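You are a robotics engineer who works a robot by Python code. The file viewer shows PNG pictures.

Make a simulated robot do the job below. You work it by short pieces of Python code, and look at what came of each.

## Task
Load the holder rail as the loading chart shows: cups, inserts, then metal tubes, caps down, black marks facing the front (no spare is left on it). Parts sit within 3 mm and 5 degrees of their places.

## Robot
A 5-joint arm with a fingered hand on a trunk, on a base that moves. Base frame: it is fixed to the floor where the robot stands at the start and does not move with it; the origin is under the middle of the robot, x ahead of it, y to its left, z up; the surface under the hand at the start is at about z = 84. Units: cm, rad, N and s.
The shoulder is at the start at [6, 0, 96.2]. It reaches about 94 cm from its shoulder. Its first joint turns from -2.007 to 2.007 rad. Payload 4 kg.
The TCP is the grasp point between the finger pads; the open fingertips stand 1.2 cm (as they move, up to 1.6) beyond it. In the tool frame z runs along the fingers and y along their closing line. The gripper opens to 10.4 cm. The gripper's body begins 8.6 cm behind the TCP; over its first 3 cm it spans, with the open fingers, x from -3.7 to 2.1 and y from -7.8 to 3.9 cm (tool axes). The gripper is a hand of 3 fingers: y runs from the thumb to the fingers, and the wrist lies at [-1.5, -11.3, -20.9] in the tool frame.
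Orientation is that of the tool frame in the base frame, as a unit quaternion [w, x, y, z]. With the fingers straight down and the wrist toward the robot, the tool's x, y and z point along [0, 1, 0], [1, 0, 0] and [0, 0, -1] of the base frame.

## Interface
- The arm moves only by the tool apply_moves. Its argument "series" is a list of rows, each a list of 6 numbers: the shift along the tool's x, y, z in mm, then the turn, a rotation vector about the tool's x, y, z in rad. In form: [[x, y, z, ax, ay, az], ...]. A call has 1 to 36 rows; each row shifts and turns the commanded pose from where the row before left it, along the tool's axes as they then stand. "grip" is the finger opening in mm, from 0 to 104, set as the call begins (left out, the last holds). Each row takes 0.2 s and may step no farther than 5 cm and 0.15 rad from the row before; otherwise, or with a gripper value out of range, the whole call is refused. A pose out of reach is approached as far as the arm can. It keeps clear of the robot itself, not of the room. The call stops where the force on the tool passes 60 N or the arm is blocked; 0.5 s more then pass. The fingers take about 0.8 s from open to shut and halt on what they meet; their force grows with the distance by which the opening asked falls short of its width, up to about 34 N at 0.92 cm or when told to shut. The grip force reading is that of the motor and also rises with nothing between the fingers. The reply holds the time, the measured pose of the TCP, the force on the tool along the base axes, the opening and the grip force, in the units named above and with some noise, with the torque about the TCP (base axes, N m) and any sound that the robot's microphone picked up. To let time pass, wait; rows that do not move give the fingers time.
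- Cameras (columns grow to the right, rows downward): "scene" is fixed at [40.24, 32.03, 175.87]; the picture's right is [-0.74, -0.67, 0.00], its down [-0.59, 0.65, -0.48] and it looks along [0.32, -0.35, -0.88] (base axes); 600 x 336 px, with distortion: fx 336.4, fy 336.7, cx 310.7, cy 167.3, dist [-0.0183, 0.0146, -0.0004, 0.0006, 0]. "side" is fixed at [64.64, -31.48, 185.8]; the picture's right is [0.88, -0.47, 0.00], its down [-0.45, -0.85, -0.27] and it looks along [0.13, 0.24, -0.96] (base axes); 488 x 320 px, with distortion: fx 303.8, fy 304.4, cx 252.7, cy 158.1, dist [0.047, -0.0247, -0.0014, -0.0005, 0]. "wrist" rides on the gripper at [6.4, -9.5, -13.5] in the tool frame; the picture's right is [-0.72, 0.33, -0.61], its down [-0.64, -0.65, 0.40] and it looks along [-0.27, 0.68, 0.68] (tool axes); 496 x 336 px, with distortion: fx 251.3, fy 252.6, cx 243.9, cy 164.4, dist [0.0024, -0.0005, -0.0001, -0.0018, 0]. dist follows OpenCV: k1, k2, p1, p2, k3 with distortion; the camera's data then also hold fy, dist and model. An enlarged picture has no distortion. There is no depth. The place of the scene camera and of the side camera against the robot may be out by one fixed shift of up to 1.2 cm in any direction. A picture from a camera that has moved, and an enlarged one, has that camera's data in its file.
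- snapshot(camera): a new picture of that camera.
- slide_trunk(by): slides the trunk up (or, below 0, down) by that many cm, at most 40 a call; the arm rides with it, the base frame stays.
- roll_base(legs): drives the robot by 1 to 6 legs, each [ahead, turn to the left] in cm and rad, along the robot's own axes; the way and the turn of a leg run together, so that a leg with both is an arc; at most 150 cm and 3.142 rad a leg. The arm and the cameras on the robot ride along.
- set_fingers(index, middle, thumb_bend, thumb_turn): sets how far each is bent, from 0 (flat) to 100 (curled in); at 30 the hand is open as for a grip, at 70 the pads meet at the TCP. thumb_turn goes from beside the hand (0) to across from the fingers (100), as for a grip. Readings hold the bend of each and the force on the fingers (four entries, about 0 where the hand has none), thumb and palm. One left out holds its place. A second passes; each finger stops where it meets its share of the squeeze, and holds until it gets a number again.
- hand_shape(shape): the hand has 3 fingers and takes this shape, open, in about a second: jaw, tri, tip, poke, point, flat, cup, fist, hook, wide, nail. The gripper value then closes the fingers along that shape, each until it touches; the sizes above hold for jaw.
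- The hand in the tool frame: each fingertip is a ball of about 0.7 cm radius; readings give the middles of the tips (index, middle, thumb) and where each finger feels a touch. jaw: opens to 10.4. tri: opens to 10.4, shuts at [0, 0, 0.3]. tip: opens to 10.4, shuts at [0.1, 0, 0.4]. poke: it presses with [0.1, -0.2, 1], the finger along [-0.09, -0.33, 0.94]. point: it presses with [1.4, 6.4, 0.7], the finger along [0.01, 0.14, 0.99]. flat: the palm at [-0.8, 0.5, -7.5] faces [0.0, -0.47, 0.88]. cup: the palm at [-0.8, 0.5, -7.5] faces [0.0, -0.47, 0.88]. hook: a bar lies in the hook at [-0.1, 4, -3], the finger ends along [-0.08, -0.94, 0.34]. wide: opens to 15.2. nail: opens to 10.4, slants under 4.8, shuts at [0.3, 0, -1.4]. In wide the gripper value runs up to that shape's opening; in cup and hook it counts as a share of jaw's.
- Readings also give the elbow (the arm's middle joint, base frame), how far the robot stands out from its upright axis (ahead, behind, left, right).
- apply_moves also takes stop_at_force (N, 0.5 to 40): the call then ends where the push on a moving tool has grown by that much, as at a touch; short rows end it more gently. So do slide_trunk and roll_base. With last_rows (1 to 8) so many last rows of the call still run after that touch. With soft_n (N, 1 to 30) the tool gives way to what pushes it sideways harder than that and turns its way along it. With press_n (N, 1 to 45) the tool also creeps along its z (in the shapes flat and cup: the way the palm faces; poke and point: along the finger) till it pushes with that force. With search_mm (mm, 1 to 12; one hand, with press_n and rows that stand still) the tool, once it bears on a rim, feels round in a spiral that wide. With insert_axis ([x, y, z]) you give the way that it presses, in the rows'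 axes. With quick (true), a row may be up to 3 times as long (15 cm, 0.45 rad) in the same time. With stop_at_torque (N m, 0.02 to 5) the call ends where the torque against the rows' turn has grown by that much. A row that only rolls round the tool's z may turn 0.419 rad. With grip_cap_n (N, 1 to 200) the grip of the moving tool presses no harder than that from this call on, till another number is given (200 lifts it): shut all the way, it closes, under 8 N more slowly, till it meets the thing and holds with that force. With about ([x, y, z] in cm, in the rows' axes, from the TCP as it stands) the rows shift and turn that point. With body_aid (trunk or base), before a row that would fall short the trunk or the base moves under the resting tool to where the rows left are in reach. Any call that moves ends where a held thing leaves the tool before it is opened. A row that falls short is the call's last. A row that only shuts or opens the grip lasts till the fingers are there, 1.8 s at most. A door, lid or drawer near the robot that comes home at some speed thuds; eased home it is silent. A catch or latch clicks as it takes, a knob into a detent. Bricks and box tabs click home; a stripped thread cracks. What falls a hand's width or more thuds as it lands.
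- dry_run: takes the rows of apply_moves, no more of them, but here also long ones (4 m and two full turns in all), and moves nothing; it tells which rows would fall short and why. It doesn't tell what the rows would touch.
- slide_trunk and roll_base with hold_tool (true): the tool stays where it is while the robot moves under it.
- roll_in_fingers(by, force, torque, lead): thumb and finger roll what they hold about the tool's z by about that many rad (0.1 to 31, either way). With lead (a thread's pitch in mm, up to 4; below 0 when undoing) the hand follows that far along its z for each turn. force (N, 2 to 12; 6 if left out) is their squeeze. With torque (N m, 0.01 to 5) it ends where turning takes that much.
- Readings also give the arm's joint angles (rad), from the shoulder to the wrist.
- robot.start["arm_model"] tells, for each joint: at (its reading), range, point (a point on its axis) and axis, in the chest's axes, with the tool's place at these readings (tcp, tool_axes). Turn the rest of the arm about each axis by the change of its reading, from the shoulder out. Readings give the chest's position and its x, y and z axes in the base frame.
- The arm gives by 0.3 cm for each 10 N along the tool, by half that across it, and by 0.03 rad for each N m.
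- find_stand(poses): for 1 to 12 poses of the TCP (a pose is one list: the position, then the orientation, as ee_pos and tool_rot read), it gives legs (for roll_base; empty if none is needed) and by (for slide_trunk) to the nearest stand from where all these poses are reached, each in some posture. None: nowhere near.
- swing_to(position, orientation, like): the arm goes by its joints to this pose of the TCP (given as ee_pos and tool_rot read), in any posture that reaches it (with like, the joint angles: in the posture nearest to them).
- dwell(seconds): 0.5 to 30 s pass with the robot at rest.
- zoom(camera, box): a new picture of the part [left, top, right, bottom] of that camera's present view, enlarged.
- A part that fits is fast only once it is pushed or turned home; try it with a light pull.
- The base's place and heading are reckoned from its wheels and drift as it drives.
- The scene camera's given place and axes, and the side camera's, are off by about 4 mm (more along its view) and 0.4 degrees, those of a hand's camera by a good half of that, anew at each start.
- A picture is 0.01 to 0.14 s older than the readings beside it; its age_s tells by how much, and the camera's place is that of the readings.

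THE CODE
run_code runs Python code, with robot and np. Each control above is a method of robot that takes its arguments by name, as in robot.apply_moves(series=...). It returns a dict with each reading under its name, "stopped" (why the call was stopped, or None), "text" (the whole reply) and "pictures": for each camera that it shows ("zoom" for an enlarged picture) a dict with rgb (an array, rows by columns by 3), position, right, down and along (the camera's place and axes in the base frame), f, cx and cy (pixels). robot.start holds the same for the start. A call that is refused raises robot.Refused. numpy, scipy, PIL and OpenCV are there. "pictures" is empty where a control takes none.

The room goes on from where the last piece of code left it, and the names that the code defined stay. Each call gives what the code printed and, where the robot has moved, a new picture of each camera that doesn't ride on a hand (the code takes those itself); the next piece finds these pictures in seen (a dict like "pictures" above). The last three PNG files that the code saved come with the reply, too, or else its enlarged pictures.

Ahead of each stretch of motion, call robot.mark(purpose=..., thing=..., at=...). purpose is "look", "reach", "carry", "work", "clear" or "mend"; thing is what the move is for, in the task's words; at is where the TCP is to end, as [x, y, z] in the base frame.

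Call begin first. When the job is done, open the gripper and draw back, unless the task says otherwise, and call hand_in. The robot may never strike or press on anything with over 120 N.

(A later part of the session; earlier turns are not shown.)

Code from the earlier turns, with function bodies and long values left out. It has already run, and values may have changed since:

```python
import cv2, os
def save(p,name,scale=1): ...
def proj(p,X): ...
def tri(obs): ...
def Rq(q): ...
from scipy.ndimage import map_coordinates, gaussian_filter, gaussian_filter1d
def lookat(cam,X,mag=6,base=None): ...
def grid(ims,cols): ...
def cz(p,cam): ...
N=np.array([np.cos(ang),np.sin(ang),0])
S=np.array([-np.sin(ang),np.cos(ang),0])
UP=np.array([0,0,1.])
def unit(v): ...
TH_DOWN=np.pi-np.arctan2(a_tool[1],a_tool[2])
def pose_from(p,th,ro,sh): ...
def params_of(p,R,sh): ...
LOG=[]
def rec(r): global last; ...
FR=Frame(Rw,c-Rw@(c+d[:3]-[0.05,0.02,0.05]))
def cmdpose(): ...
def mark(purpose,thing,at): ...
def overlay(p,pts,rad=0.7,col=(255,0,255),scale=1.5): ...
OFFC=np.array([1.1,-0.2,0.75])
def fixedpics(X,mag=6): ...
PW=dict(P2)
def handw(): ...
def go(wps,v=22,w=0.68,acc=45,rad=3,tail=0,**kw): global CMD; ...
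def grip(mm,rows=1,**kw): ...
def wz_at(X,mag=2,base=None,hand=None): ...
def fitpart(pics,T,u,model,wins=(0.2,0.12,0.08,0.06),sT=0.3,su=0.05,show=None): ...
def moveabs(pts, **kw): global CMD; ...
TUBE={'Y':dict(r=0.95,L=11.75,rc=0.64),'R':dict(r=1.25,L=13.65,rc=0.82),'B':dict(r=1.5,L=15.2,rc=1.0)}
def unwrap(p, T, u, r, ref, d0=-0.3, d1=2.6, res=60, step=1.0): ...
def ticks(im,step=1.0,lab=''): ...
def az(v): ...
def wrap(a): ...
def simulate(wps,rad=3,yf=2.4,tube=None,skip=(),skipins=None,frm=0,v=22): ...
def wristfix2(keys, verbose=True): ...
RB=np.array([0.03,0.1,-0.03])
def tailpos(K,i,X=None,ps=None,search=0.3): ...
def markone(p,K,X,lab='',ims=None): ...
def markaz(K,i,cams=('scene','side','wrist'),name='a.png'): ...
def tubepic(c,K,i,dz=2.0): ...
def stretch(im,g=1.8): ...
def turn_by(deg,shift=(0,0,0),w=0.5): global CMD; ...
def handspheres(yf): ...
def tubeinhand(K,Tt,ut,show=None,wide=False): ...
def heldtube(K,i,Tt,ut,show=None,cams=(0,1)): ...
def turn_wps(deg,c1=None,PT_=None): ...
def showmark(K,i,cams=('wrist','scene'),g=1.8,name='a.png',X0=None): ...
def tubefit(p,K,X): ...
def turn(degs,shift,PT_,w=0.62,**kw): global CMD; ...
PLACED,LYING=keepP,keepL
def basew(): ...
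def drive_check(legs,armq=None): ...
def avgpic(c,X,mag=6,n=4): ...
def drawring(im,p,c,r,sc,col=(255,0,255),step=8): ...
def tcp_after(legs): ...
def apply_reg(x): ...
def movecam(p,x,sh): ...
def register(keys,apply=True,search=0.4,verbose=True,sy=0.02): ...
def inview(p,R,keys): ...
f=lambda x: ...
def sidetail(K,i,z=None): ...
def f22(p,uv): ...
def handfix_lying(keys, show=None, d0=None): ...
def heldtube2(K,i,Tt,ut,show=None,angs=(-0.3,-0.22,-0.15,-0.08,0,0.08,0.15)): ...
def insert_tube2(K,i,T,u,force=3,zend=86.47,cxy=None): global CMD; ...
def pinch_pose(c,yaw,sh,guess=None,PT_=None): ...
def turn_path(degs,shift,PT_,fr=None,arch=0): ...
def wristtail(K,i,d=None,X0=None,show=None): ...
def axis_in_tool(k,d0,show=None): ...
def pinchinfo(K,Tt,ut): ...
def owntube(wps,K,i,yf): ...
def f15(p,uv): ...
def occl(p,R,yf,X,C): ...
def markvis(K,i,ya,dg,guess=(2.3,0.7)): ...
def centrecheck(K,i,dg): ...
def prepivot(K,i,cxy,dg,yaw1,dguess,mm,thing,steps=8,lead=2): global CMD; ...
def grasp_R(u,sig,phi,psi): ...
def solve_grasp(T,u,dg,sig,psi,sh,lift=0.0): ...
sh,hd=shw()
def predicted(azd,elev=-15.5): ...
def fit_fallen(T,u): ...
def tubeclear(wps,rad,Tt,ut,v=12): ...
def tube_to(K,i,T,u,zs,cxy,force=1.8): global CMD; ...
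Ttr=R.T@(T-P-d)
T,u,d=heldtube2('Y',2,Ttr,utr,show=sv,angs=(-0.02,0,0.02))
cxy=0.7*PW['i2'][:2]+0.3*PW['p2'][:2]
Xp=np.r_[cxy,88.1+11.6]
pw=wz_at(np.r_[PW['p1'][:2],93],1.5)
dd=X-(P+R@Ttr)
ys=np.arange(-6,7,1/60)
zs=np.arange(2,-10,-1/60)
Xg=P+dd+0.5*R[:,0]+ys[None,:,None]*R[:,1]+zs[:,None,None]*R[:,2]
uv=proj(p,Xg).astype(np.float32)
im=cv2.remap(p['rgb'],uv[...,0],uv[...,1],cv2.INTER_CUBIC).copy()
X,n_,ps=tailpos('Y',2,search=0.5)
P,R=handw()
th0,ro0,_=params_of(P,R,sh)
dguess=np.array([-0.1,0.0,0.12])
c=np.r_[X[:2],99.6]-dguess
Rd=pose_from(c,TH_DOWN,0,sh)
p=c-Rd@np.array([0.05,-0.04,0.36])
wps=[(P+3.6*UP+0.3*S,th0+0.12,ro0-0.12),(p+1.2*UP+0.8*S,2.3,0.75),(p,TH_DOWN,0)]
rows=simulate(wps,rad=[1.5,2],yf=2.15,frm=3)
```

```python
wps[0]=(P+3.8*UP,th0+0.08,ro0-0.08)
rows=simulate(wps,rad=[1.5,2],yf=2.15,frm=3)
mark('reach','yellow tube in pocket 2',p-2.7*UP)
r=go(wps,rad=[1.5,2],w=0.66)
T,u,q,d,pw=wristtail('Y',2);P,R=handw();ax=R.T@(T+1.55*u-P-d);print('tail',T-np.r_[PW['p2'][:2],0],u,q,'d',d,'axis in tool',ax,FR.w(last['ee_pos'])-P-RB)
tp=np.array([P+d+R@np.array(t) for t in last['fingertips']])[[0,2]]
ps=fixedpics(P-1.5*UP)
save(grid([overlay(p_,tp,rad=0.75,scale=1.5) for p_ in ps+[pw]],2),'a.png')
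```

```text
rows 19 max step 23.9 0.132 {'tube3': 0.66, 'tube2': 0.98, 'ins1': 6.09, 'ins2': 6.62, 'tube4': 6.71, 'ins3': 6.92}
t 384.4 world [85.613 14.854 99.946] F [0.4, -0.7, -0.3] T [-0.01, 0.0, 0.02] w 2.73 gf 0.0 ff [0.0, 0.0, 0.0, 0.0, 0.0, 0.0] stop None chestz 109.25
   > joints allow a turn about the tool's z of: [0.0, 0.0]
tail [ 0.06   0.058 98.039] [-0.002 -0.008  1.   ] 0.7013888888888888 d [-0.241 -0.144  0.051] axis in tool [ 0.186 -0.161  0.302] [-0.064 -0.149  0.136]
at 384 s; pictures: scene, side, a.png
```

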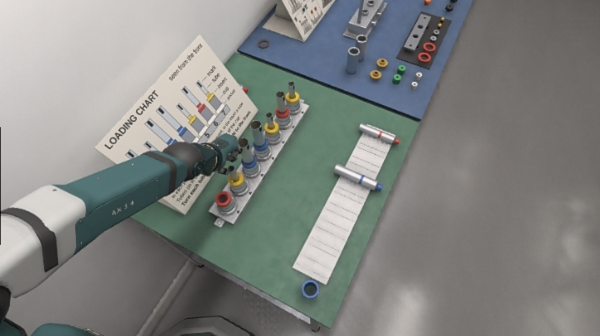

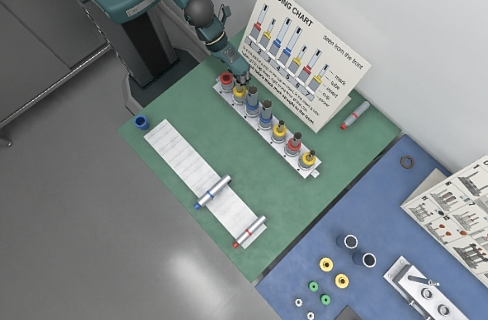

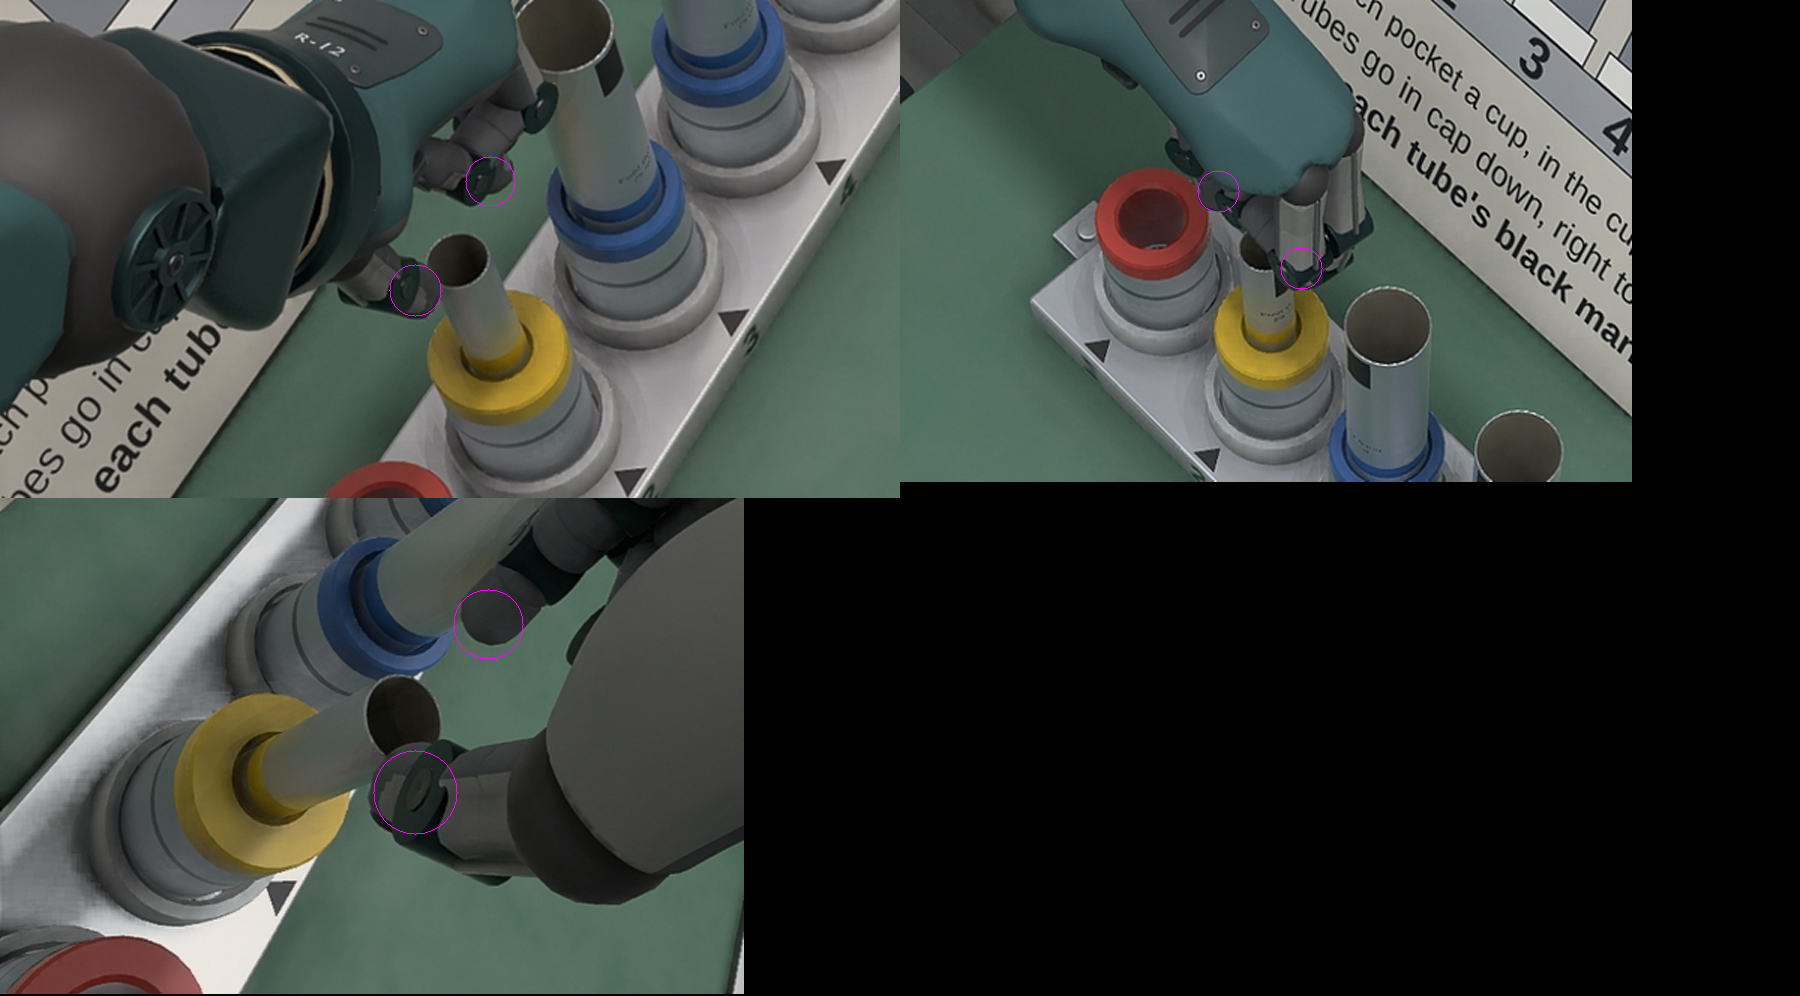

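```python
P,R=handw();p=P+R@np.array([0.11,-0.21,0])-2.7*UP
mark('work','yellow tube in pocket 2',p)
r=moveabs([P+R@np.array([0.11,-0.21,0])-0.5*UP]+list(np.linspace(P+R@np.array([0.11,-0.21,0]),p,6)[2:]),stop_at_force=2.0)
T,u,q,d,pw=wristtail('Y',2);P,R=handw();ax=R.T@(T-1.1*u-P-d);print('tail',T-np.r_[PW['p2'][:2],0],u,q,'axis in tool',ax,last['finger forces'])
if not r['stopped'] and abs(ax[0]-0.07)<0.17 and abs(ax[1])<0.28:
    r=rec(robot.roll_in_fingers(by=0.96,force=4));print({k_:v for k_,v in r.items() if k_ in('stopped','clock','fingers rolled','strokes','grip_width','fingertips','mean force')})
    CMD=cmdpose()
    T,u,q,d,pw=wristtail('Y',2);P,R=handw();print('tail',T-np.r_[PW['p2'][:2],0],u,q,d,'axis in tool',R.T@(T-1.1*u-P-d))
    o_,ims=showmark('Y',2,cams=('scene','side'),name='b.png')
ps=fixedpics(np.r_[PW['p2'][:2],95])
save(grid([cv2.resize(p['rgb'],None,fx=1.5,fy=1.5) for p in ps+[pw]],2),'a.png')
```

```text
t 385.9 world [85.627 15.086 97.066] F [-0.6, -0.1, -0.3] T [0.03, -0.01, -0.03] w 2.73 gf 0.0 ff [0.0, 0.0, 0.1, 0.0, 0.0, 0.1] stop None chestz 109.24
   > joints allow a turn about the tool's z of: [0.0, 0.0]
tail [ 0.081  0.068 98.026] [ 0.002 -0.006  1.   ] 0.71875 axis in tool [0.055 0.046 0.102] [0.0, 0.0, 0.1, 0.0, 0.0, 0.1]
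{'stopped': None, 'clock': 393.2, 'mean force': [0.07, 0.06, -0.02], 'grip_width': 1.77, 'fingertips': [[0.7, 1.65, 0.48], [-0.88, -0.17, -4.75], [-0.55, -1.96, 0.42]], 'fingers rolled': 0.995, 'strokes': 2}
tail [-0.011  0.158 98.022] [ 0.005 -0.006  1.   ] 0.7604166666666666 [-0.235  0.002 -0.175] axis in tool [-0.009 -0.068  0.136]
   scene 2 tail [-0.022  0.142 98.058] [0.01  0.003 1.   ] 0.51 centre by edge [(10.2, -1, 0.91, 0.069), (7.6, 1, 0.4, 0.023)]
   side 2 tail [ 0.003 -0.119 98.011] [ 0.007 -0.041  0.999] 0.2 centre by edge [(41.4, -1, 0.86, 0.08), (0.9, 1, 0.89, 0.109)]
at 393 s; pictures: scene, side, b.png, a.png
```

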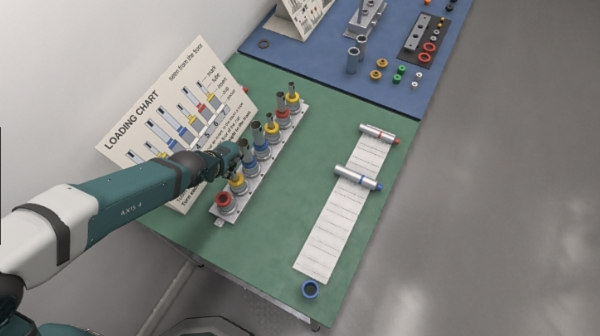

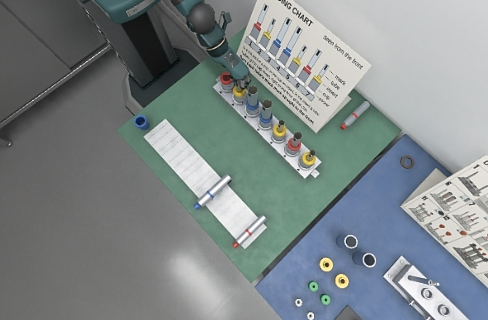

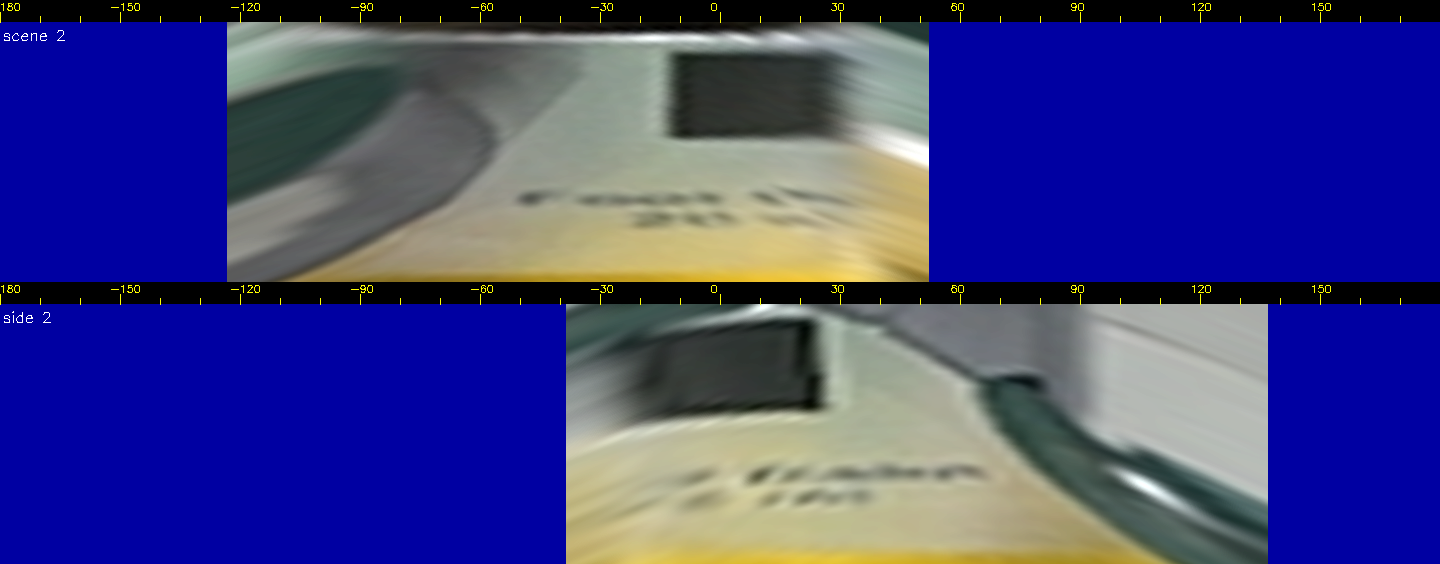

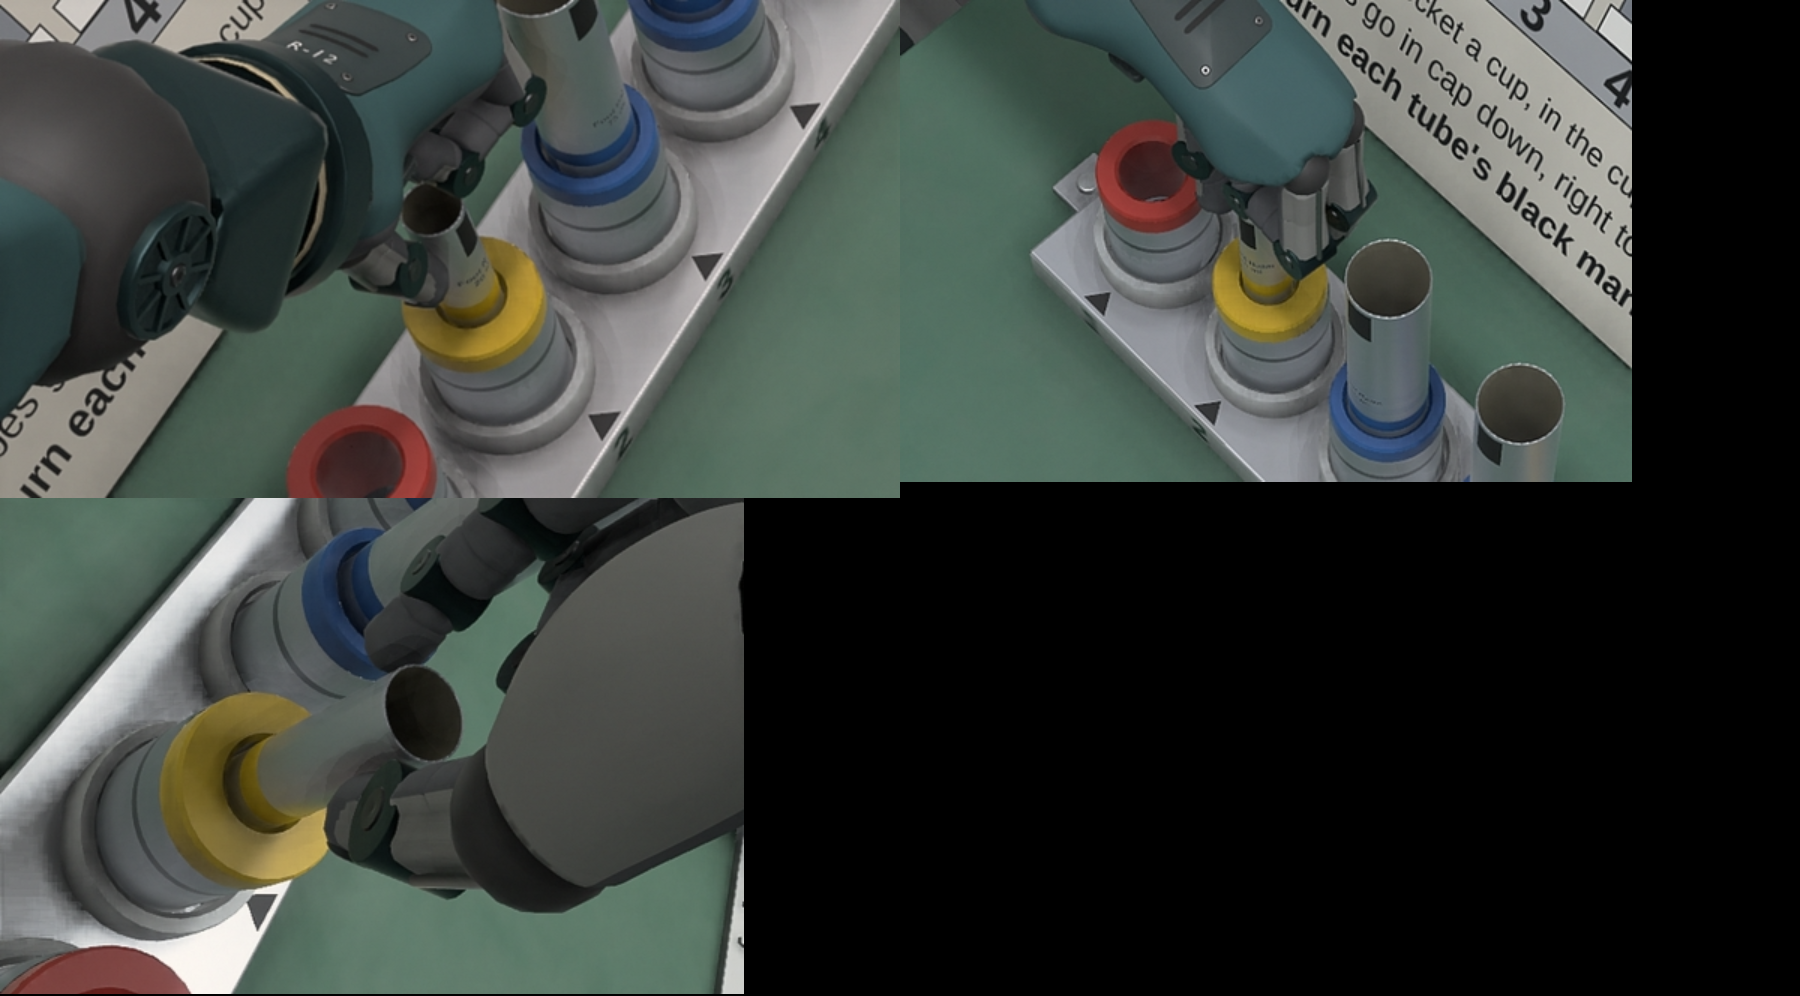

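```python
r=grip(26,rows=1);print(last['fingertips'])
P,R=handw();r=moveabs([P+R@np.array([-0.06,0,0])]*5,grip=0,grip_cap_n=3.5);print(last['fingertips'])
T,u,q,d,pw=wristtail('Y',2);P,R=handw();print('tail',T-np.r_[PW['p2'][:2],0],u,q,d,'axis in tool',R.T@(T-1.2*u-P-d))
o_,ims=showmark('Y',2,cams=('scene',),name='b.png')
```

```text
t 393.8 world [85.617 15.085 97.096] F [-0.4, 0.5, 0.5] T [0.02, 0.0, 0.03] w 2.65 gf 0.1 ff [0.0, 0.0, 0.0, 0.0, 0.0, 0.1] stop None chestz 109.24
   > mean force: [0.09, 0.15, 0.12]
   > joints allow a turn about the tool's z of: [0.0, 0.0]
[[0.0, 1.98, 0.43], [-0.92, -0.36, -4.77], [-0.05, -1.97, 0.28]]
t 395.2 world [85.584 15.123 97.106] F [0.1, -0.7, 0.4] T [0.01, 0.02, 0.0] w 1.44 gf 4.2 ff [3.9, 0.1, 0.0, 0.0, 4.0, 0.1] stop None chestz 109.24
   > mean force: [-0.1, 0.1, 0.49]
   > touch: [[0.03, 0.91, 0.38], -, [0.06, -0.98, 0.32]]
   > joints allow a turn about the tool's z of: [0.0, 0.0]
[[0.1, 1.37, 0.49], [-0.9, -0.44, -5.16], [0.02, -1.57, 0.3]]
tail [-0.081  0.15  97.979] [-0.011  0.008  1.   ] 0.6006944444444444 [-0.321  0.028 -0.169] axis in tool [ 0.066 -0.009  0.285]
   scene 2 tail [-0.078  0.105 98.067] [-0.003 -0.002  1.   ] 0.45 centre by edge [(16.7, -1, 0.85, 0.051), (10.9, 1, 0.33, 0.02)]
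at 395 s; pictures: scene, side, b.png
```

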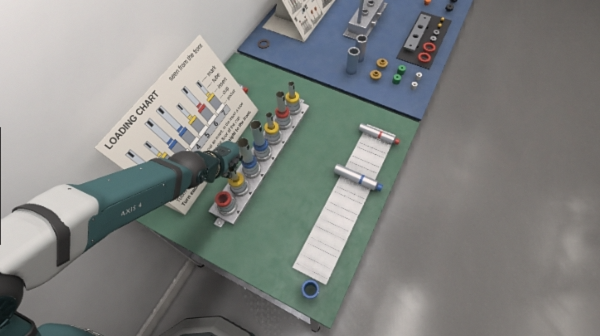

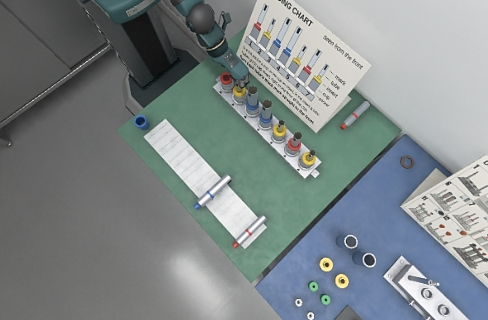

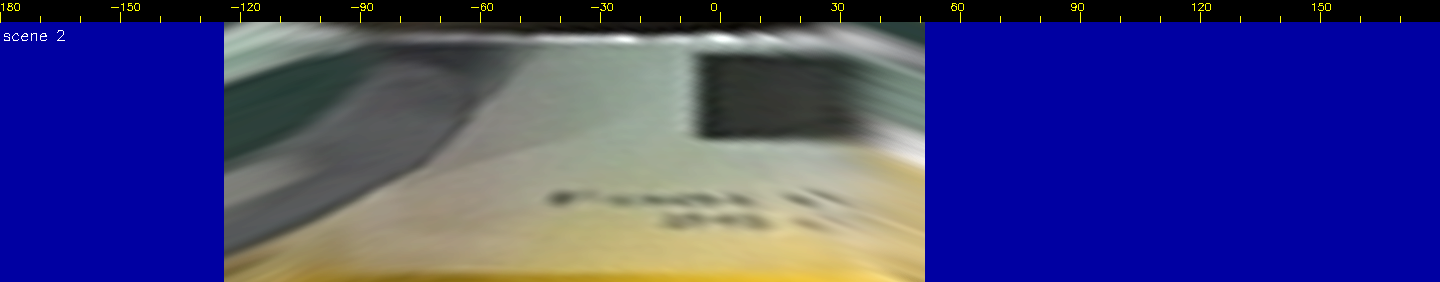

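```python
YV=unit(np.array([0.03,1,0.03]));PTY=np.array([0.06,-0.05,0.36])
wps=turn_path([-17.3],(0.06,-0.08,0),PTY);rows=simulate(wps,rad=0.5,yf=1.4,skip=(2,))
r=turn([-17.3,-15.0],(0.06,-0.08,0),PTY,w=0.45)
T,u,q,d,pw=wristtail('Y',2);P,R=handw();print('tail',T-np.r_[PW['p2'][:2],0],u,q,d,'axis in tool',R.T@(T-1.2*u-P-d))
o_,ims=showmark('Y',2,cams=('scene',),name='b.png')
ps=fixedpics(np.r_[PW['p2'][:2],95])
save(grid([cv2.resize(p['rgb'],None,fx=1.5,fy=1.5) for p in ps+[pw]],2),'a.png')
```

```text
rows 6 max step 0.2 0.113 {'tube3': 0.37, 'ins2': 3.99, 'ins1': 4.81, 'ins3': 4.86, 'tube4': 7.0, 'ins4': 9.85}
t 398.1 world [85.634 15.117 97.146] F [-0.5, 0.2, -0.4] T [-0.01, -0.01, -0.03] w 1.52 gf 3.6 ff [3.8, 0.0, 0.0, 0.0, 3.9, 0.0] stop None chestz 109.24
   > touch: [[0.08, 0.94, 0.43], -, [-0.02, -0.74, 0.34]]
   > joints allow a turn about the tool's z of: [0.0, 0.0]
tail [ 0.008  0.016 98.037] [-0.011 -0.011  1.   ] 0.7638888888888888 [-0.243  0.159 -0.083] axis in tool [0.029 0.146 0.31 ]
   scene 2 tail [-0.378 -0.379 98.038] [0.029 0.038 0.999] 0.19 centre by edge [(-36.2, -1, 0.9, 0.075), (-46.0, 1, 0.99, 0.063)]
at 398 s; pictures: scene, side, b.png, a.png
```

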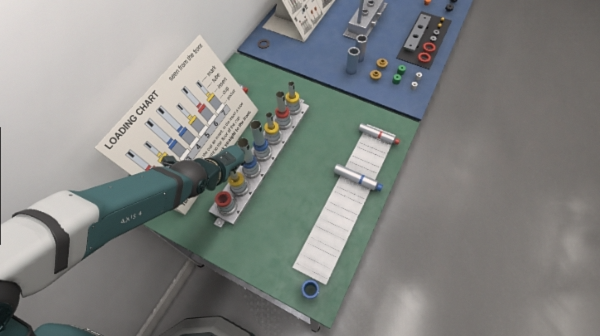

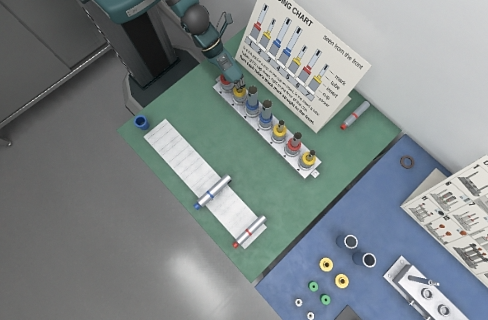

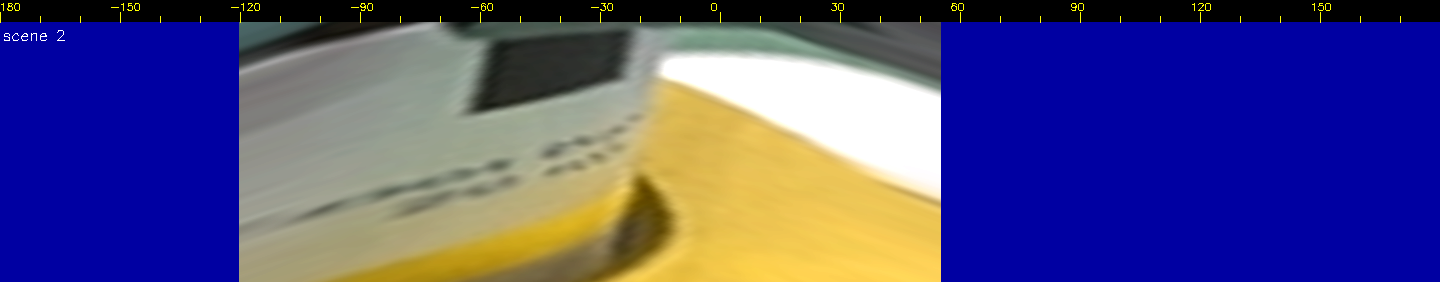

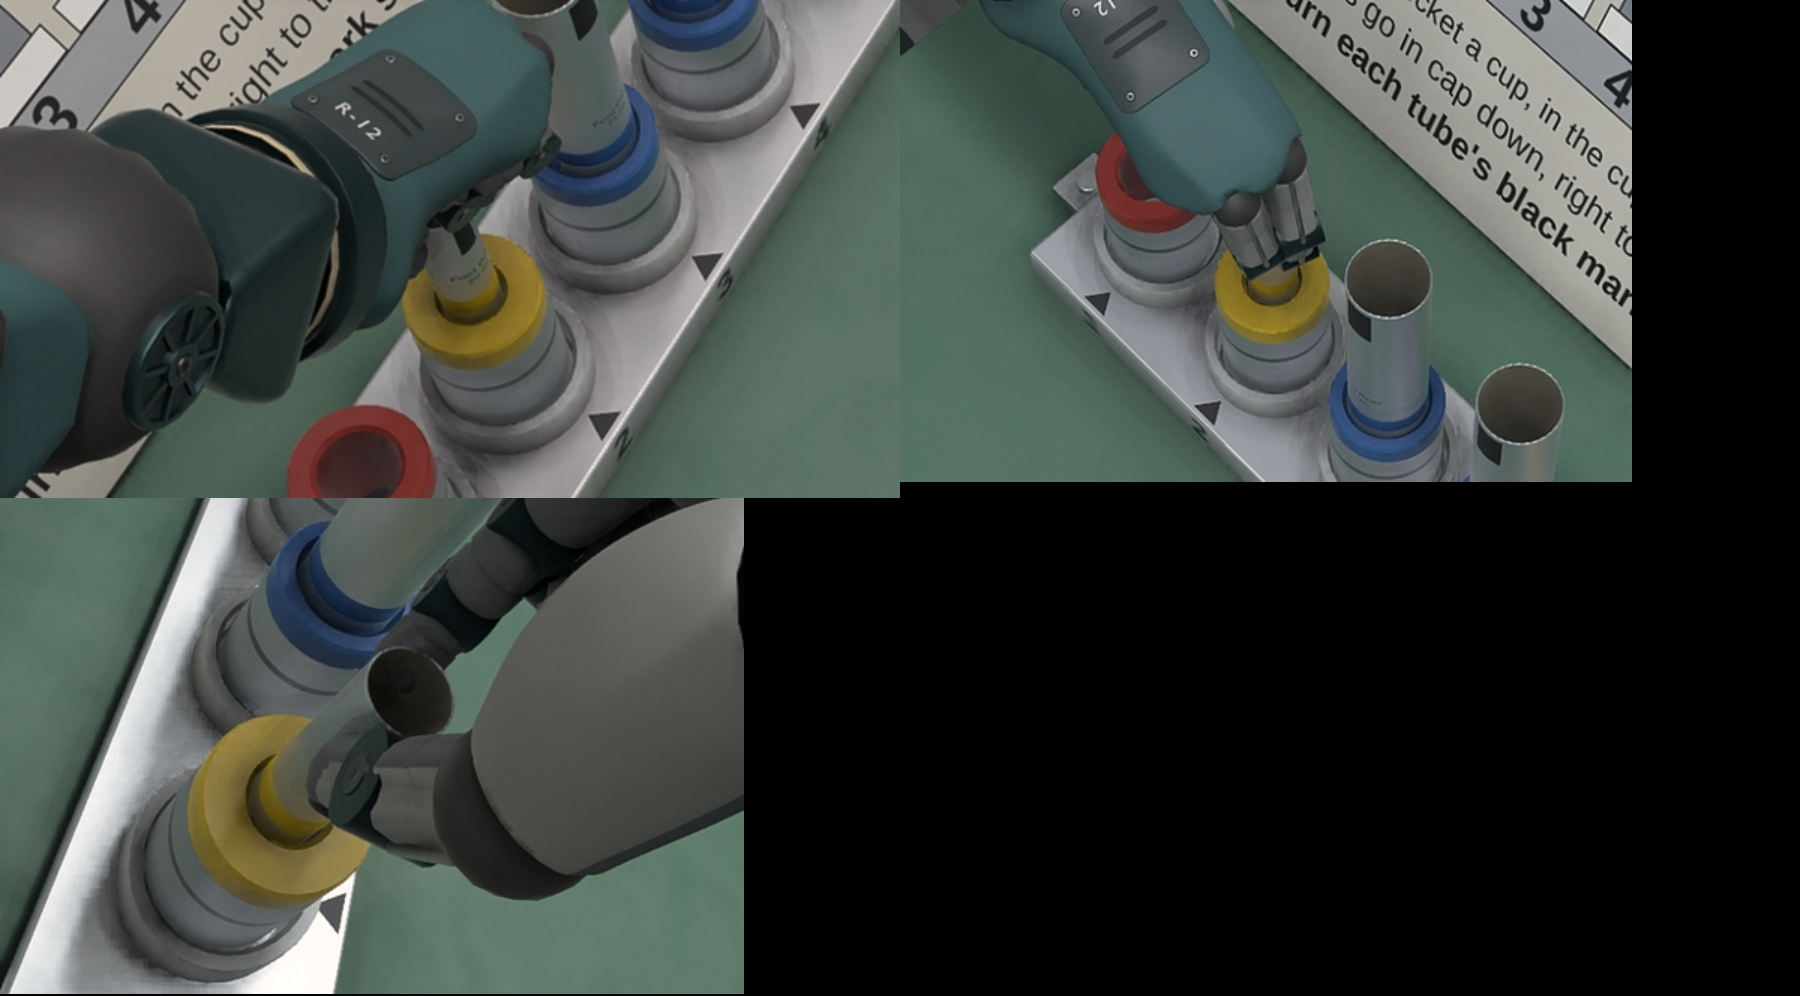

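```python
def markbody(K,i,T,u,c='scene',d0=1.3,rows=(1.35,1.95)):
    r_=TUBE[K]['r'];L=TUBE[K]['L'];p=avgpic(c,T-3*u,6,3);sv=[]
    m=[('sil',d0,L-5.9,r_),('ring',L-6.88,r_,0,'near'),('ring',L-6.08,r_,0,'near')]
    T2,u2,n_=fitpart([p],T,u,m,wins=(0.15,0.1,0.06,0.04),sT=0.1,su=0.01,show=sv)
    im,vis=unwrap(p,T2,u2,r_,-N,d1=L-6.7,res=50,step=0.25);th=np.arange(-180,180,0.25);gr=im.astype(float).mean(2)
    top=gaussian_filter1d(gr[int((rows[0]+.3)*50):int((rows[1]+.3)*50)].mean(0),3);dv=np.gradient(top);es=[]
    for sgn in(-1,1):
        v=np.where((np.abs(th-sgn*22.5)<20)&(vis>0.25),sgn*dv,0);j=int(v.argmax());w=np.arange(j-10,j+11);ww=np.maximum(sgn*dv[w],0)**2
        if v[j]>0.3: es.append((round(float((th[w]*ww).sum()/ww.sum()-sgn*22.5),1),sgn,round(float(vis[j]),2)))
    print('  ',c,i,T2-np.r_[PW['p%d'%i][:2],0],u2,n_,es);return ticks(stretch(im,1.8),0.25,c),sv[0]
im,s0=markbody('Y',2,T,UP);im5,s5=markbody('Y',5,np.r_[PW['p5'][:2]+[0.03,0.13],98.05],UP)
save(grid([im,im5],1),'b.png');save(s0,'a.png')
```

```text
scene 2 [ 0.062  0.004 98.074] [-0.009 -0.008  1.   ] [140] [(-3.3, -1, 0.98), (-4.5, 1, 0.56)]
   scene 5 [ 0.03   0.175 98.017] [0.003 0.007 1.   ] [150] [(2.0, -1, 0.86), (-0.3, 1, 0.28)]
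at 398 s; pictures: b.png, a.png
```

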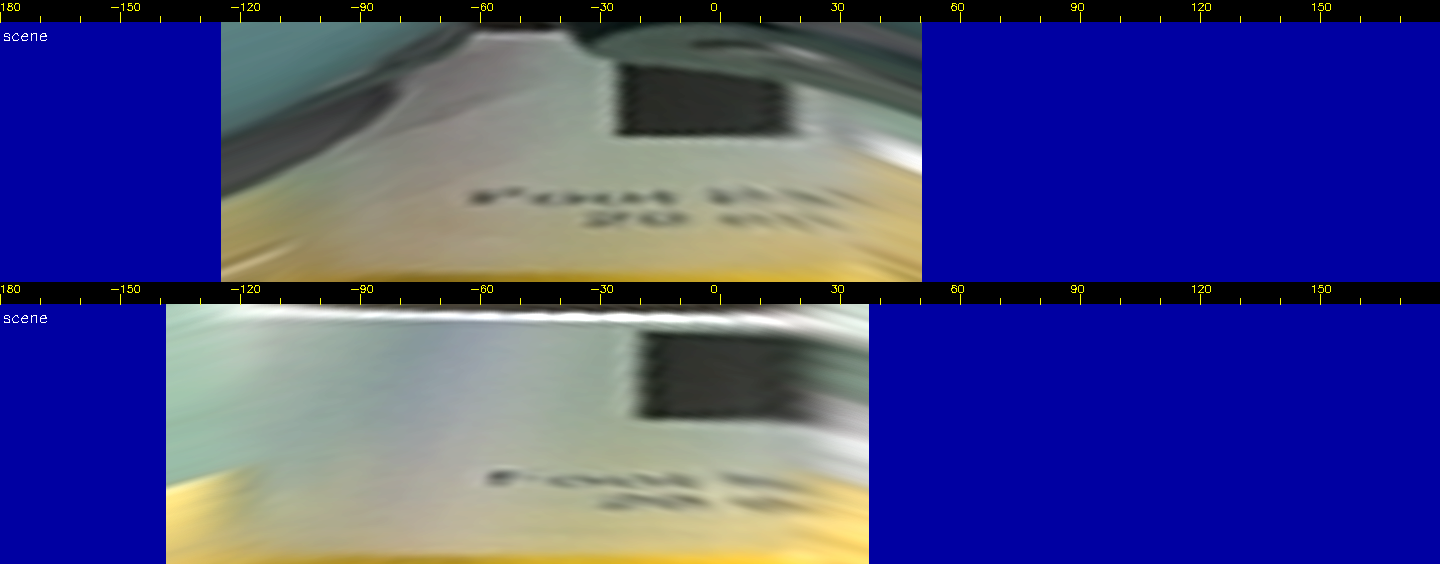

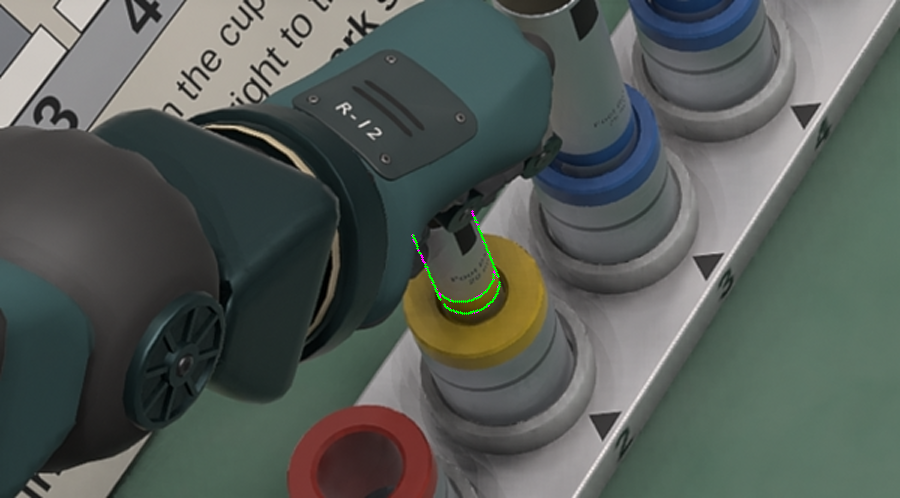

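```python
r=turn([5.3,4.5],(0,0,0),PTY,w=0.4)
T,u,q,d,pw=wristtail('Y',2);P,R=handw();print('tail',T-np.r_[PW['p2'][:2],0],u,q,d,'axis in tool',R.T@(T-1.2*u-P-d))
im,s0=markbody('Y',2,T,UP);save(im,'b.png')
```

```text
t 400.3 world [85.512 15.008 97.226] F [0.1, 0.2, 0.3] T [-0.01, 0.0, -0.01] w 1.41 gf 3.6 ff [3.5, 0.0, 0.1, 0.1, 3.5, 0.1] stop None chestz 109.24
   > touch: [[0.05, 1.09, 0.39], -, [-0.05, -0.83, 0.33]]
   > joints allow a turn about the tool's z of: [0.0, 0.0]
tail [-0.114 -0.089 98.022] [-0.023 -0.017  1.   ] 0.6840277777777778 [-0.372  0.082 -0.034] axis in tool [0.02  0.166 0.376]
   scene 2 [ 0.019  0.007 98.074] [-0.008  0.001  1.   ] [129] [(5.7, -1, 0.94), (6.8, 1, 0.4)]
at 400 s; pictures: scene, side, b.png
```

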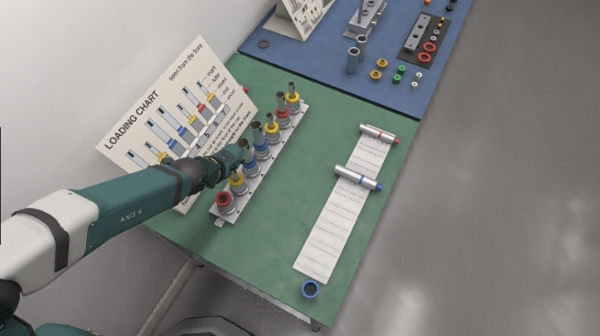

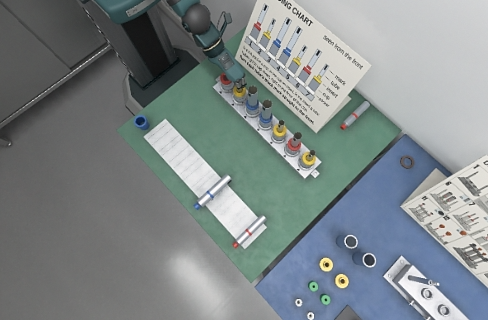

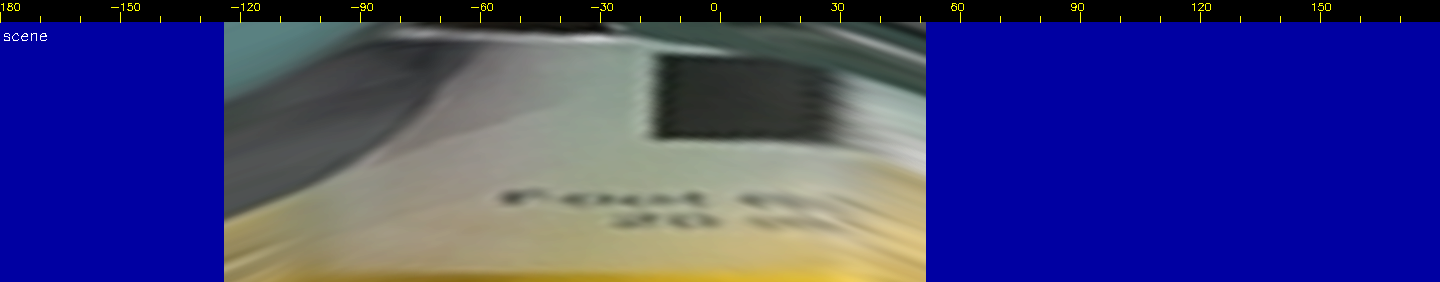

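```python
p=avgpic('scene',T-3.2*UP,6,8)
def sideview(p,T,u,d0=-0.3,d1=6.2,res=110,half=1.7):
    e=T-p['position'];lat=unit(np.cross(u,e))*-1;xs=np.arange(-half,half,1/res);ds=np.arange(d0,d1,1/res)
    X=T+xs[None,:,None]*lat-ds[:,None,None]*u;uv=proj(p,X).astype(np.float32);return cv2.remap(p['rgb'],uv[...,0],uv[...,1],cv2.INTER_CUBIC).copy(),xs,ds,lat
T0=np.r_[PW['p2'][:2],98.05];im,xs,ds,lat=sideview(p,T0,UP,d0=-1.5,d1=7.5,res=90)
g=im.astype(float)
for dd in np.arange(0.5,6.6,0.5):
    j=int((dd+1.5)*90);row=gaussian_filter1d(g[j-6:j+7].mean(0),2.5,axis=0);gm=np.linalg.norm(np.gradient(row,axis=0),axis=1);o=[]
    for sg in(-1,1):
        w=np.where(np.abs(xs-sg*0.95)<0.25)[0];jj=w[gm[w].argmax()];ww=np.arange(jj-5,jj+6);o+=[round(float((xs[ww]*gm[ww]**2).sum()/(gm[ww]**2).sum()),3),round(float(gm[jj]),1)]
    print(dd,o,'centre',round((o[0]+o[2])/2,3),'width',round(o[2]-o[0],3))
im2=stretch(im,1.5).copy()
for x in(-0.95,0,0.95): im2[::6,int((x+1.7)*90)]=(255,0,255)
save(im2,'a.png');print(lat,az(lat))
```

```text
0.5 [-0.692, 2.3, 0.82, 9.1] centre 0.064 width 1.512
1.0 [-0.717, 9.8, 1.126, 2.6] centre 0.204 width 1.843
1.5 [-1.06, 5.4, 0.877, 11.6] centre -0.092 width 1.937
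2.0 [-1.201, 4.0, 0.866, 13.3] centre -0.168 width 2.067
2.5 [-1.172, 5.0, 0.927, 15.1] centre -0.122 width 2.099
3.0 [-0.685, 4.2, 0.752, 11.6] centre 0.033 width 1.437
3.5 [-0.861, 5.7, 0.944, 4.1] centre 0.041 width 1.805
4.0 [-0.972, 2.5, 0.888, 5.2] centre -0.042 width 1.86
4.5 [-1.016, 5.3, 0.918, 3.9] centre -0.049 width 1.934
5.0 [-0.995, 9.6, 0.92, 5.7] centre -0.037 width 1.915
5.5 [-1.002, 7.9, 0.935, 12.5] centre -0.033 width 1.937
6.0 [-0.975, 5.1, 1.08, 13.1] centre 0.053 width 2.055
6.5 [-1.178, 9.7, 1.022, 12.3] centre -0.078 width 2.2
[-0.357 -0.934  0.   ] -126.27759695852004
at 400 s; pictures: a.png
```

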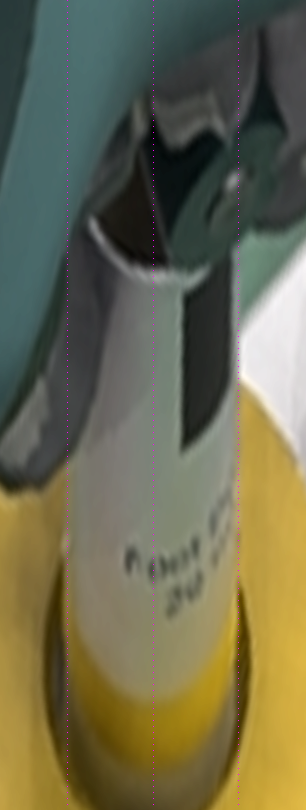

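```python
def edge_at(g,xs,j0,j1,x0,win=0.2,sign=None):
    row=gaussian_filter1d(g[j0:j1].mean(0),2.0,axis=0);dv=np.gradient(row,axis=0);gm=np.linalg.norm(dv,axis=1)
    if sign: gm=np.maximum(sign*dv.mean(1),0)
    w=np.where(np.abs(xs-x0)<win)[0];jj=w[gm[w].argmax()];ww=np.arange(jj-5,jj+6);return round(float((xs[ww]*gm[ww]**2).sum()/(gm[ww]**2).sum()),3)
outs=[]
for i,T0 in((2,np.r_[PW['p2'][:2],98.05]),(5,np.r_[PW['p5'][:2]+[0.03,0.14],98.05]),(7,np.r_[PW['p7'][:2]+[0.03,0],98.05])):
    p_=p if i==2 else avgpic('scene',T0-3.2*UP,6,6)
    im,xs,ds,lat=sideview(p_,T0,UP,d0=-1.5,d1=7.5,res=90);g=im.astype(float);J=lambda d_:int((d_+1.5)*90);va=az(lat)%360-90
    xl=edge_at(g,xs,J(2.0),J(2.8),0.95*np.sin(np.radians(160-va)),0.25,-1)
    sil=[(d_,edge_at(g,xs,J(d_-.15),J(d_+.15),-0.95),edge_at(g,xs,J(d_-.15),J(d_+.15),0.95)) for d_ in(2.9,3.3,3.8,4.9,5.2)]
    print(i,'view az',va.round(1),'mark left x',xl,sil)
    for c_ in(-0.06,-0.03,0,0.03): print('     if centre',c_,'mark',(va+np.degrees(np.arcsin((xl-c_)/0.95))+22.5-180).round(1))
    im2=stretch(im,1.5).copy()
    for x in(-0.95,0,0.95): im2[::6,int((x+1.7)*90)]=(255,0,255)
    outs.append(im2)
save(grid(outs,3),'a.png')
```

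```text
2 view az 143.7 mark left x 0.32 [(2.9, -1.175, 0.797), (3.3, -0.777, 0.945), (3.8, -0.983, 0.929), (4.9, -0.991, 0.921), (5.2, -1.005, 0.935)]
     if centre -0.06 mark 9.8
     if centre -0.03 mark 7.8
     if centre 0 mark 5.9
     if centre 0.03 mark 4.0
5 view az 128.7 mark left x 0.476 [(2.9, -0.903, 0.941), (3.3, -0.895, 0.945), (3.8, -0.947, 0.945), (4.9, -0.973, 0.974), (5.2, -0.942, 1.074)]
     if centre -0.06 mark 5.5
     if centre -0.03 mark 3.3
     if centre 0 mark 1.2
     if centre 0.03 mark -0.8
7 view az 122.0 mark left x 0.592 [(2.9, -0.895, 0.991), (3.3, -0.892, 1.039), (3.8, -0.883, 0.983), (4.9, -0.884, 1.039), (5.2, -0.953, 1.047)]
     if centre -0.06 mark 7.8
     if centre -0.03 mark 5.4
     if centre 0 mark 3.0
     if centre 0.03 mark 0.7
at 400 s; pictures: a.png
```

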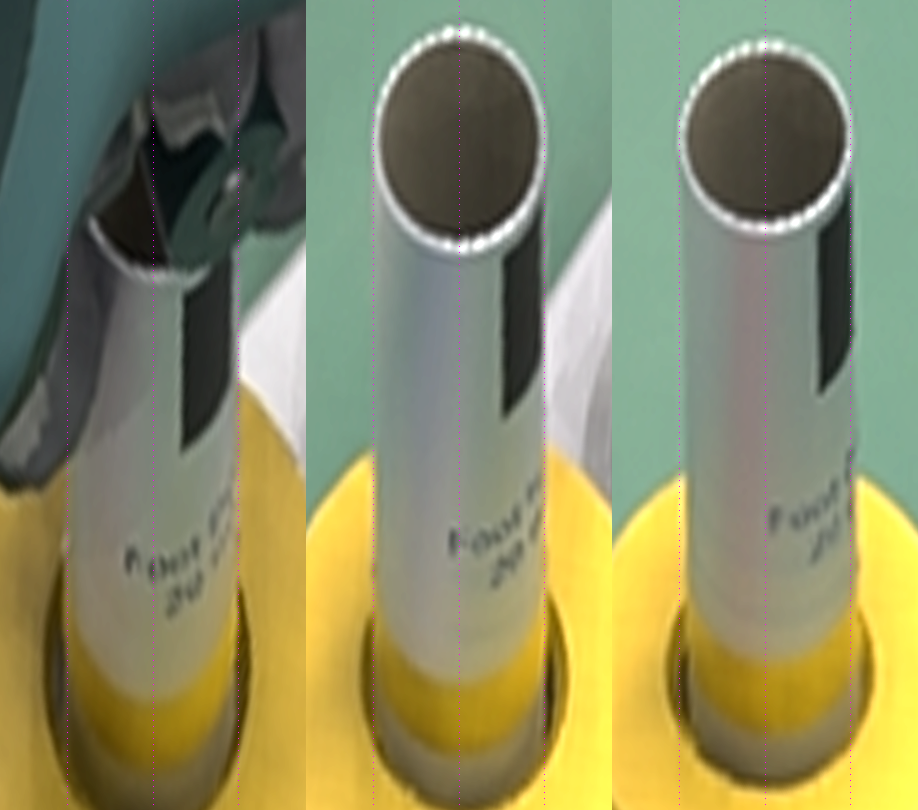

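```python
print([round(float(az((FR.R.T@Rq(l['tool_rot']))[:,1])),1) for l in LOG[-4:]])
def look2(i=2,n=8):
    T0=np.r_[PW['p%d'%i][:2],98.05];p_=avgpic('scene',T0-3.2*UP,6,n)
    im,xs,ds,lat=sideview(p_,T0,UP,d0=-1.5,d1=7.5,res=90);g=im.astype(float);J=lambda d_:int((d_+1.5)*90);va=az(lat)%360-90
    xl=edge_at(g,xs,J(2.0),J(2.8),0.95*np.sin(np.radians(160-va)),0.25,-1)
    sil=[(d_,edge_at(g,xs,J(d_-.15),J(d_+.15),-0.95),edge_at(g,xs,J(d_-.15),J(d_+.15),0.95)) for d_ in(0.0,0.5,2.6,3.3,3.8,4.9,5.2)]
    print('mark left x',xl,sil,[(c_,(va+np.degrees(np.arcsin((xl-c_)/0.95))+22.5-180).round(1)) for c_ in(-0.06,-0.03,0,0.03,0.06)])
    im2=stretch(im,1.5).copy()
    for x in(-0.95,0,0.95): im2[::6,int((x+1.7)*90)]=(255,0,255)
    return im2
r=turn([-3.0],(0,0,0),PTY,w=0.3)
print([round(float(az((FR.R.T@Rq(l['tool_rot']))[:,1])),1) for l in LOG[-1:]])
T,u,q,d,pw=wristtail('Y',2);print('tail',T-np.r_[PW['p2'][:2],0],u,q,d)
im,s0=markbody('Y',2,np.r_[PW['p2'][:2],98.05],UP)
save(grid([outs[0],look2(),outs[1]],3),'a.png')
```

```text
[-87.1, -87.1, -102.3, -97.7]
t 401.3 world [85.621 15.025 97.176] F [-0.3, -0.5, -0.1] T [0.01, -0.01, 0.02] w 1.41 gf 3.6 ff [3.5, 0.1, 0.0, 0.0, 3.5, 0.0] stop None chestz 109.24
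   > touch: [[0.07, 0.96, 0.38], -, [-0.03, -0.88, 0.29]]
   > joints allow a turn about the tool's z of: [0.0, 0.0]
[-100.7]
tail [-0.018 -0.009 98.037] [-0.013 -0.01   1.   ] 0.7395833333333334 [-0.268  0.115 -0.073]
   scene 2 [ 0.05   0.004 98.081] [-0.008 -0.002  1.   ] [136] [(1.7, -1, 0.96), (0.5, 1, 0.49)]
mark left x 0.233 [(0.0, -0.736, 1.054), (0.5, -0.805, 0.93), (2.6, -0.72, 0.916), (3.3, -0.945, 0.912), (3.8, -0.989, 0.879), (4.9, -1.011, 0.909), (5.2, -1.021, 0.921)] [(-0.06, np.float64(4.2)), (-0.03, np.float64(2.3)), (0, np.float64(0.4)), (0.03, np.float64(-1.4)), (0.06, np.float64(-3.3))]
at 401 s; pictures: scene, side, a.png
```

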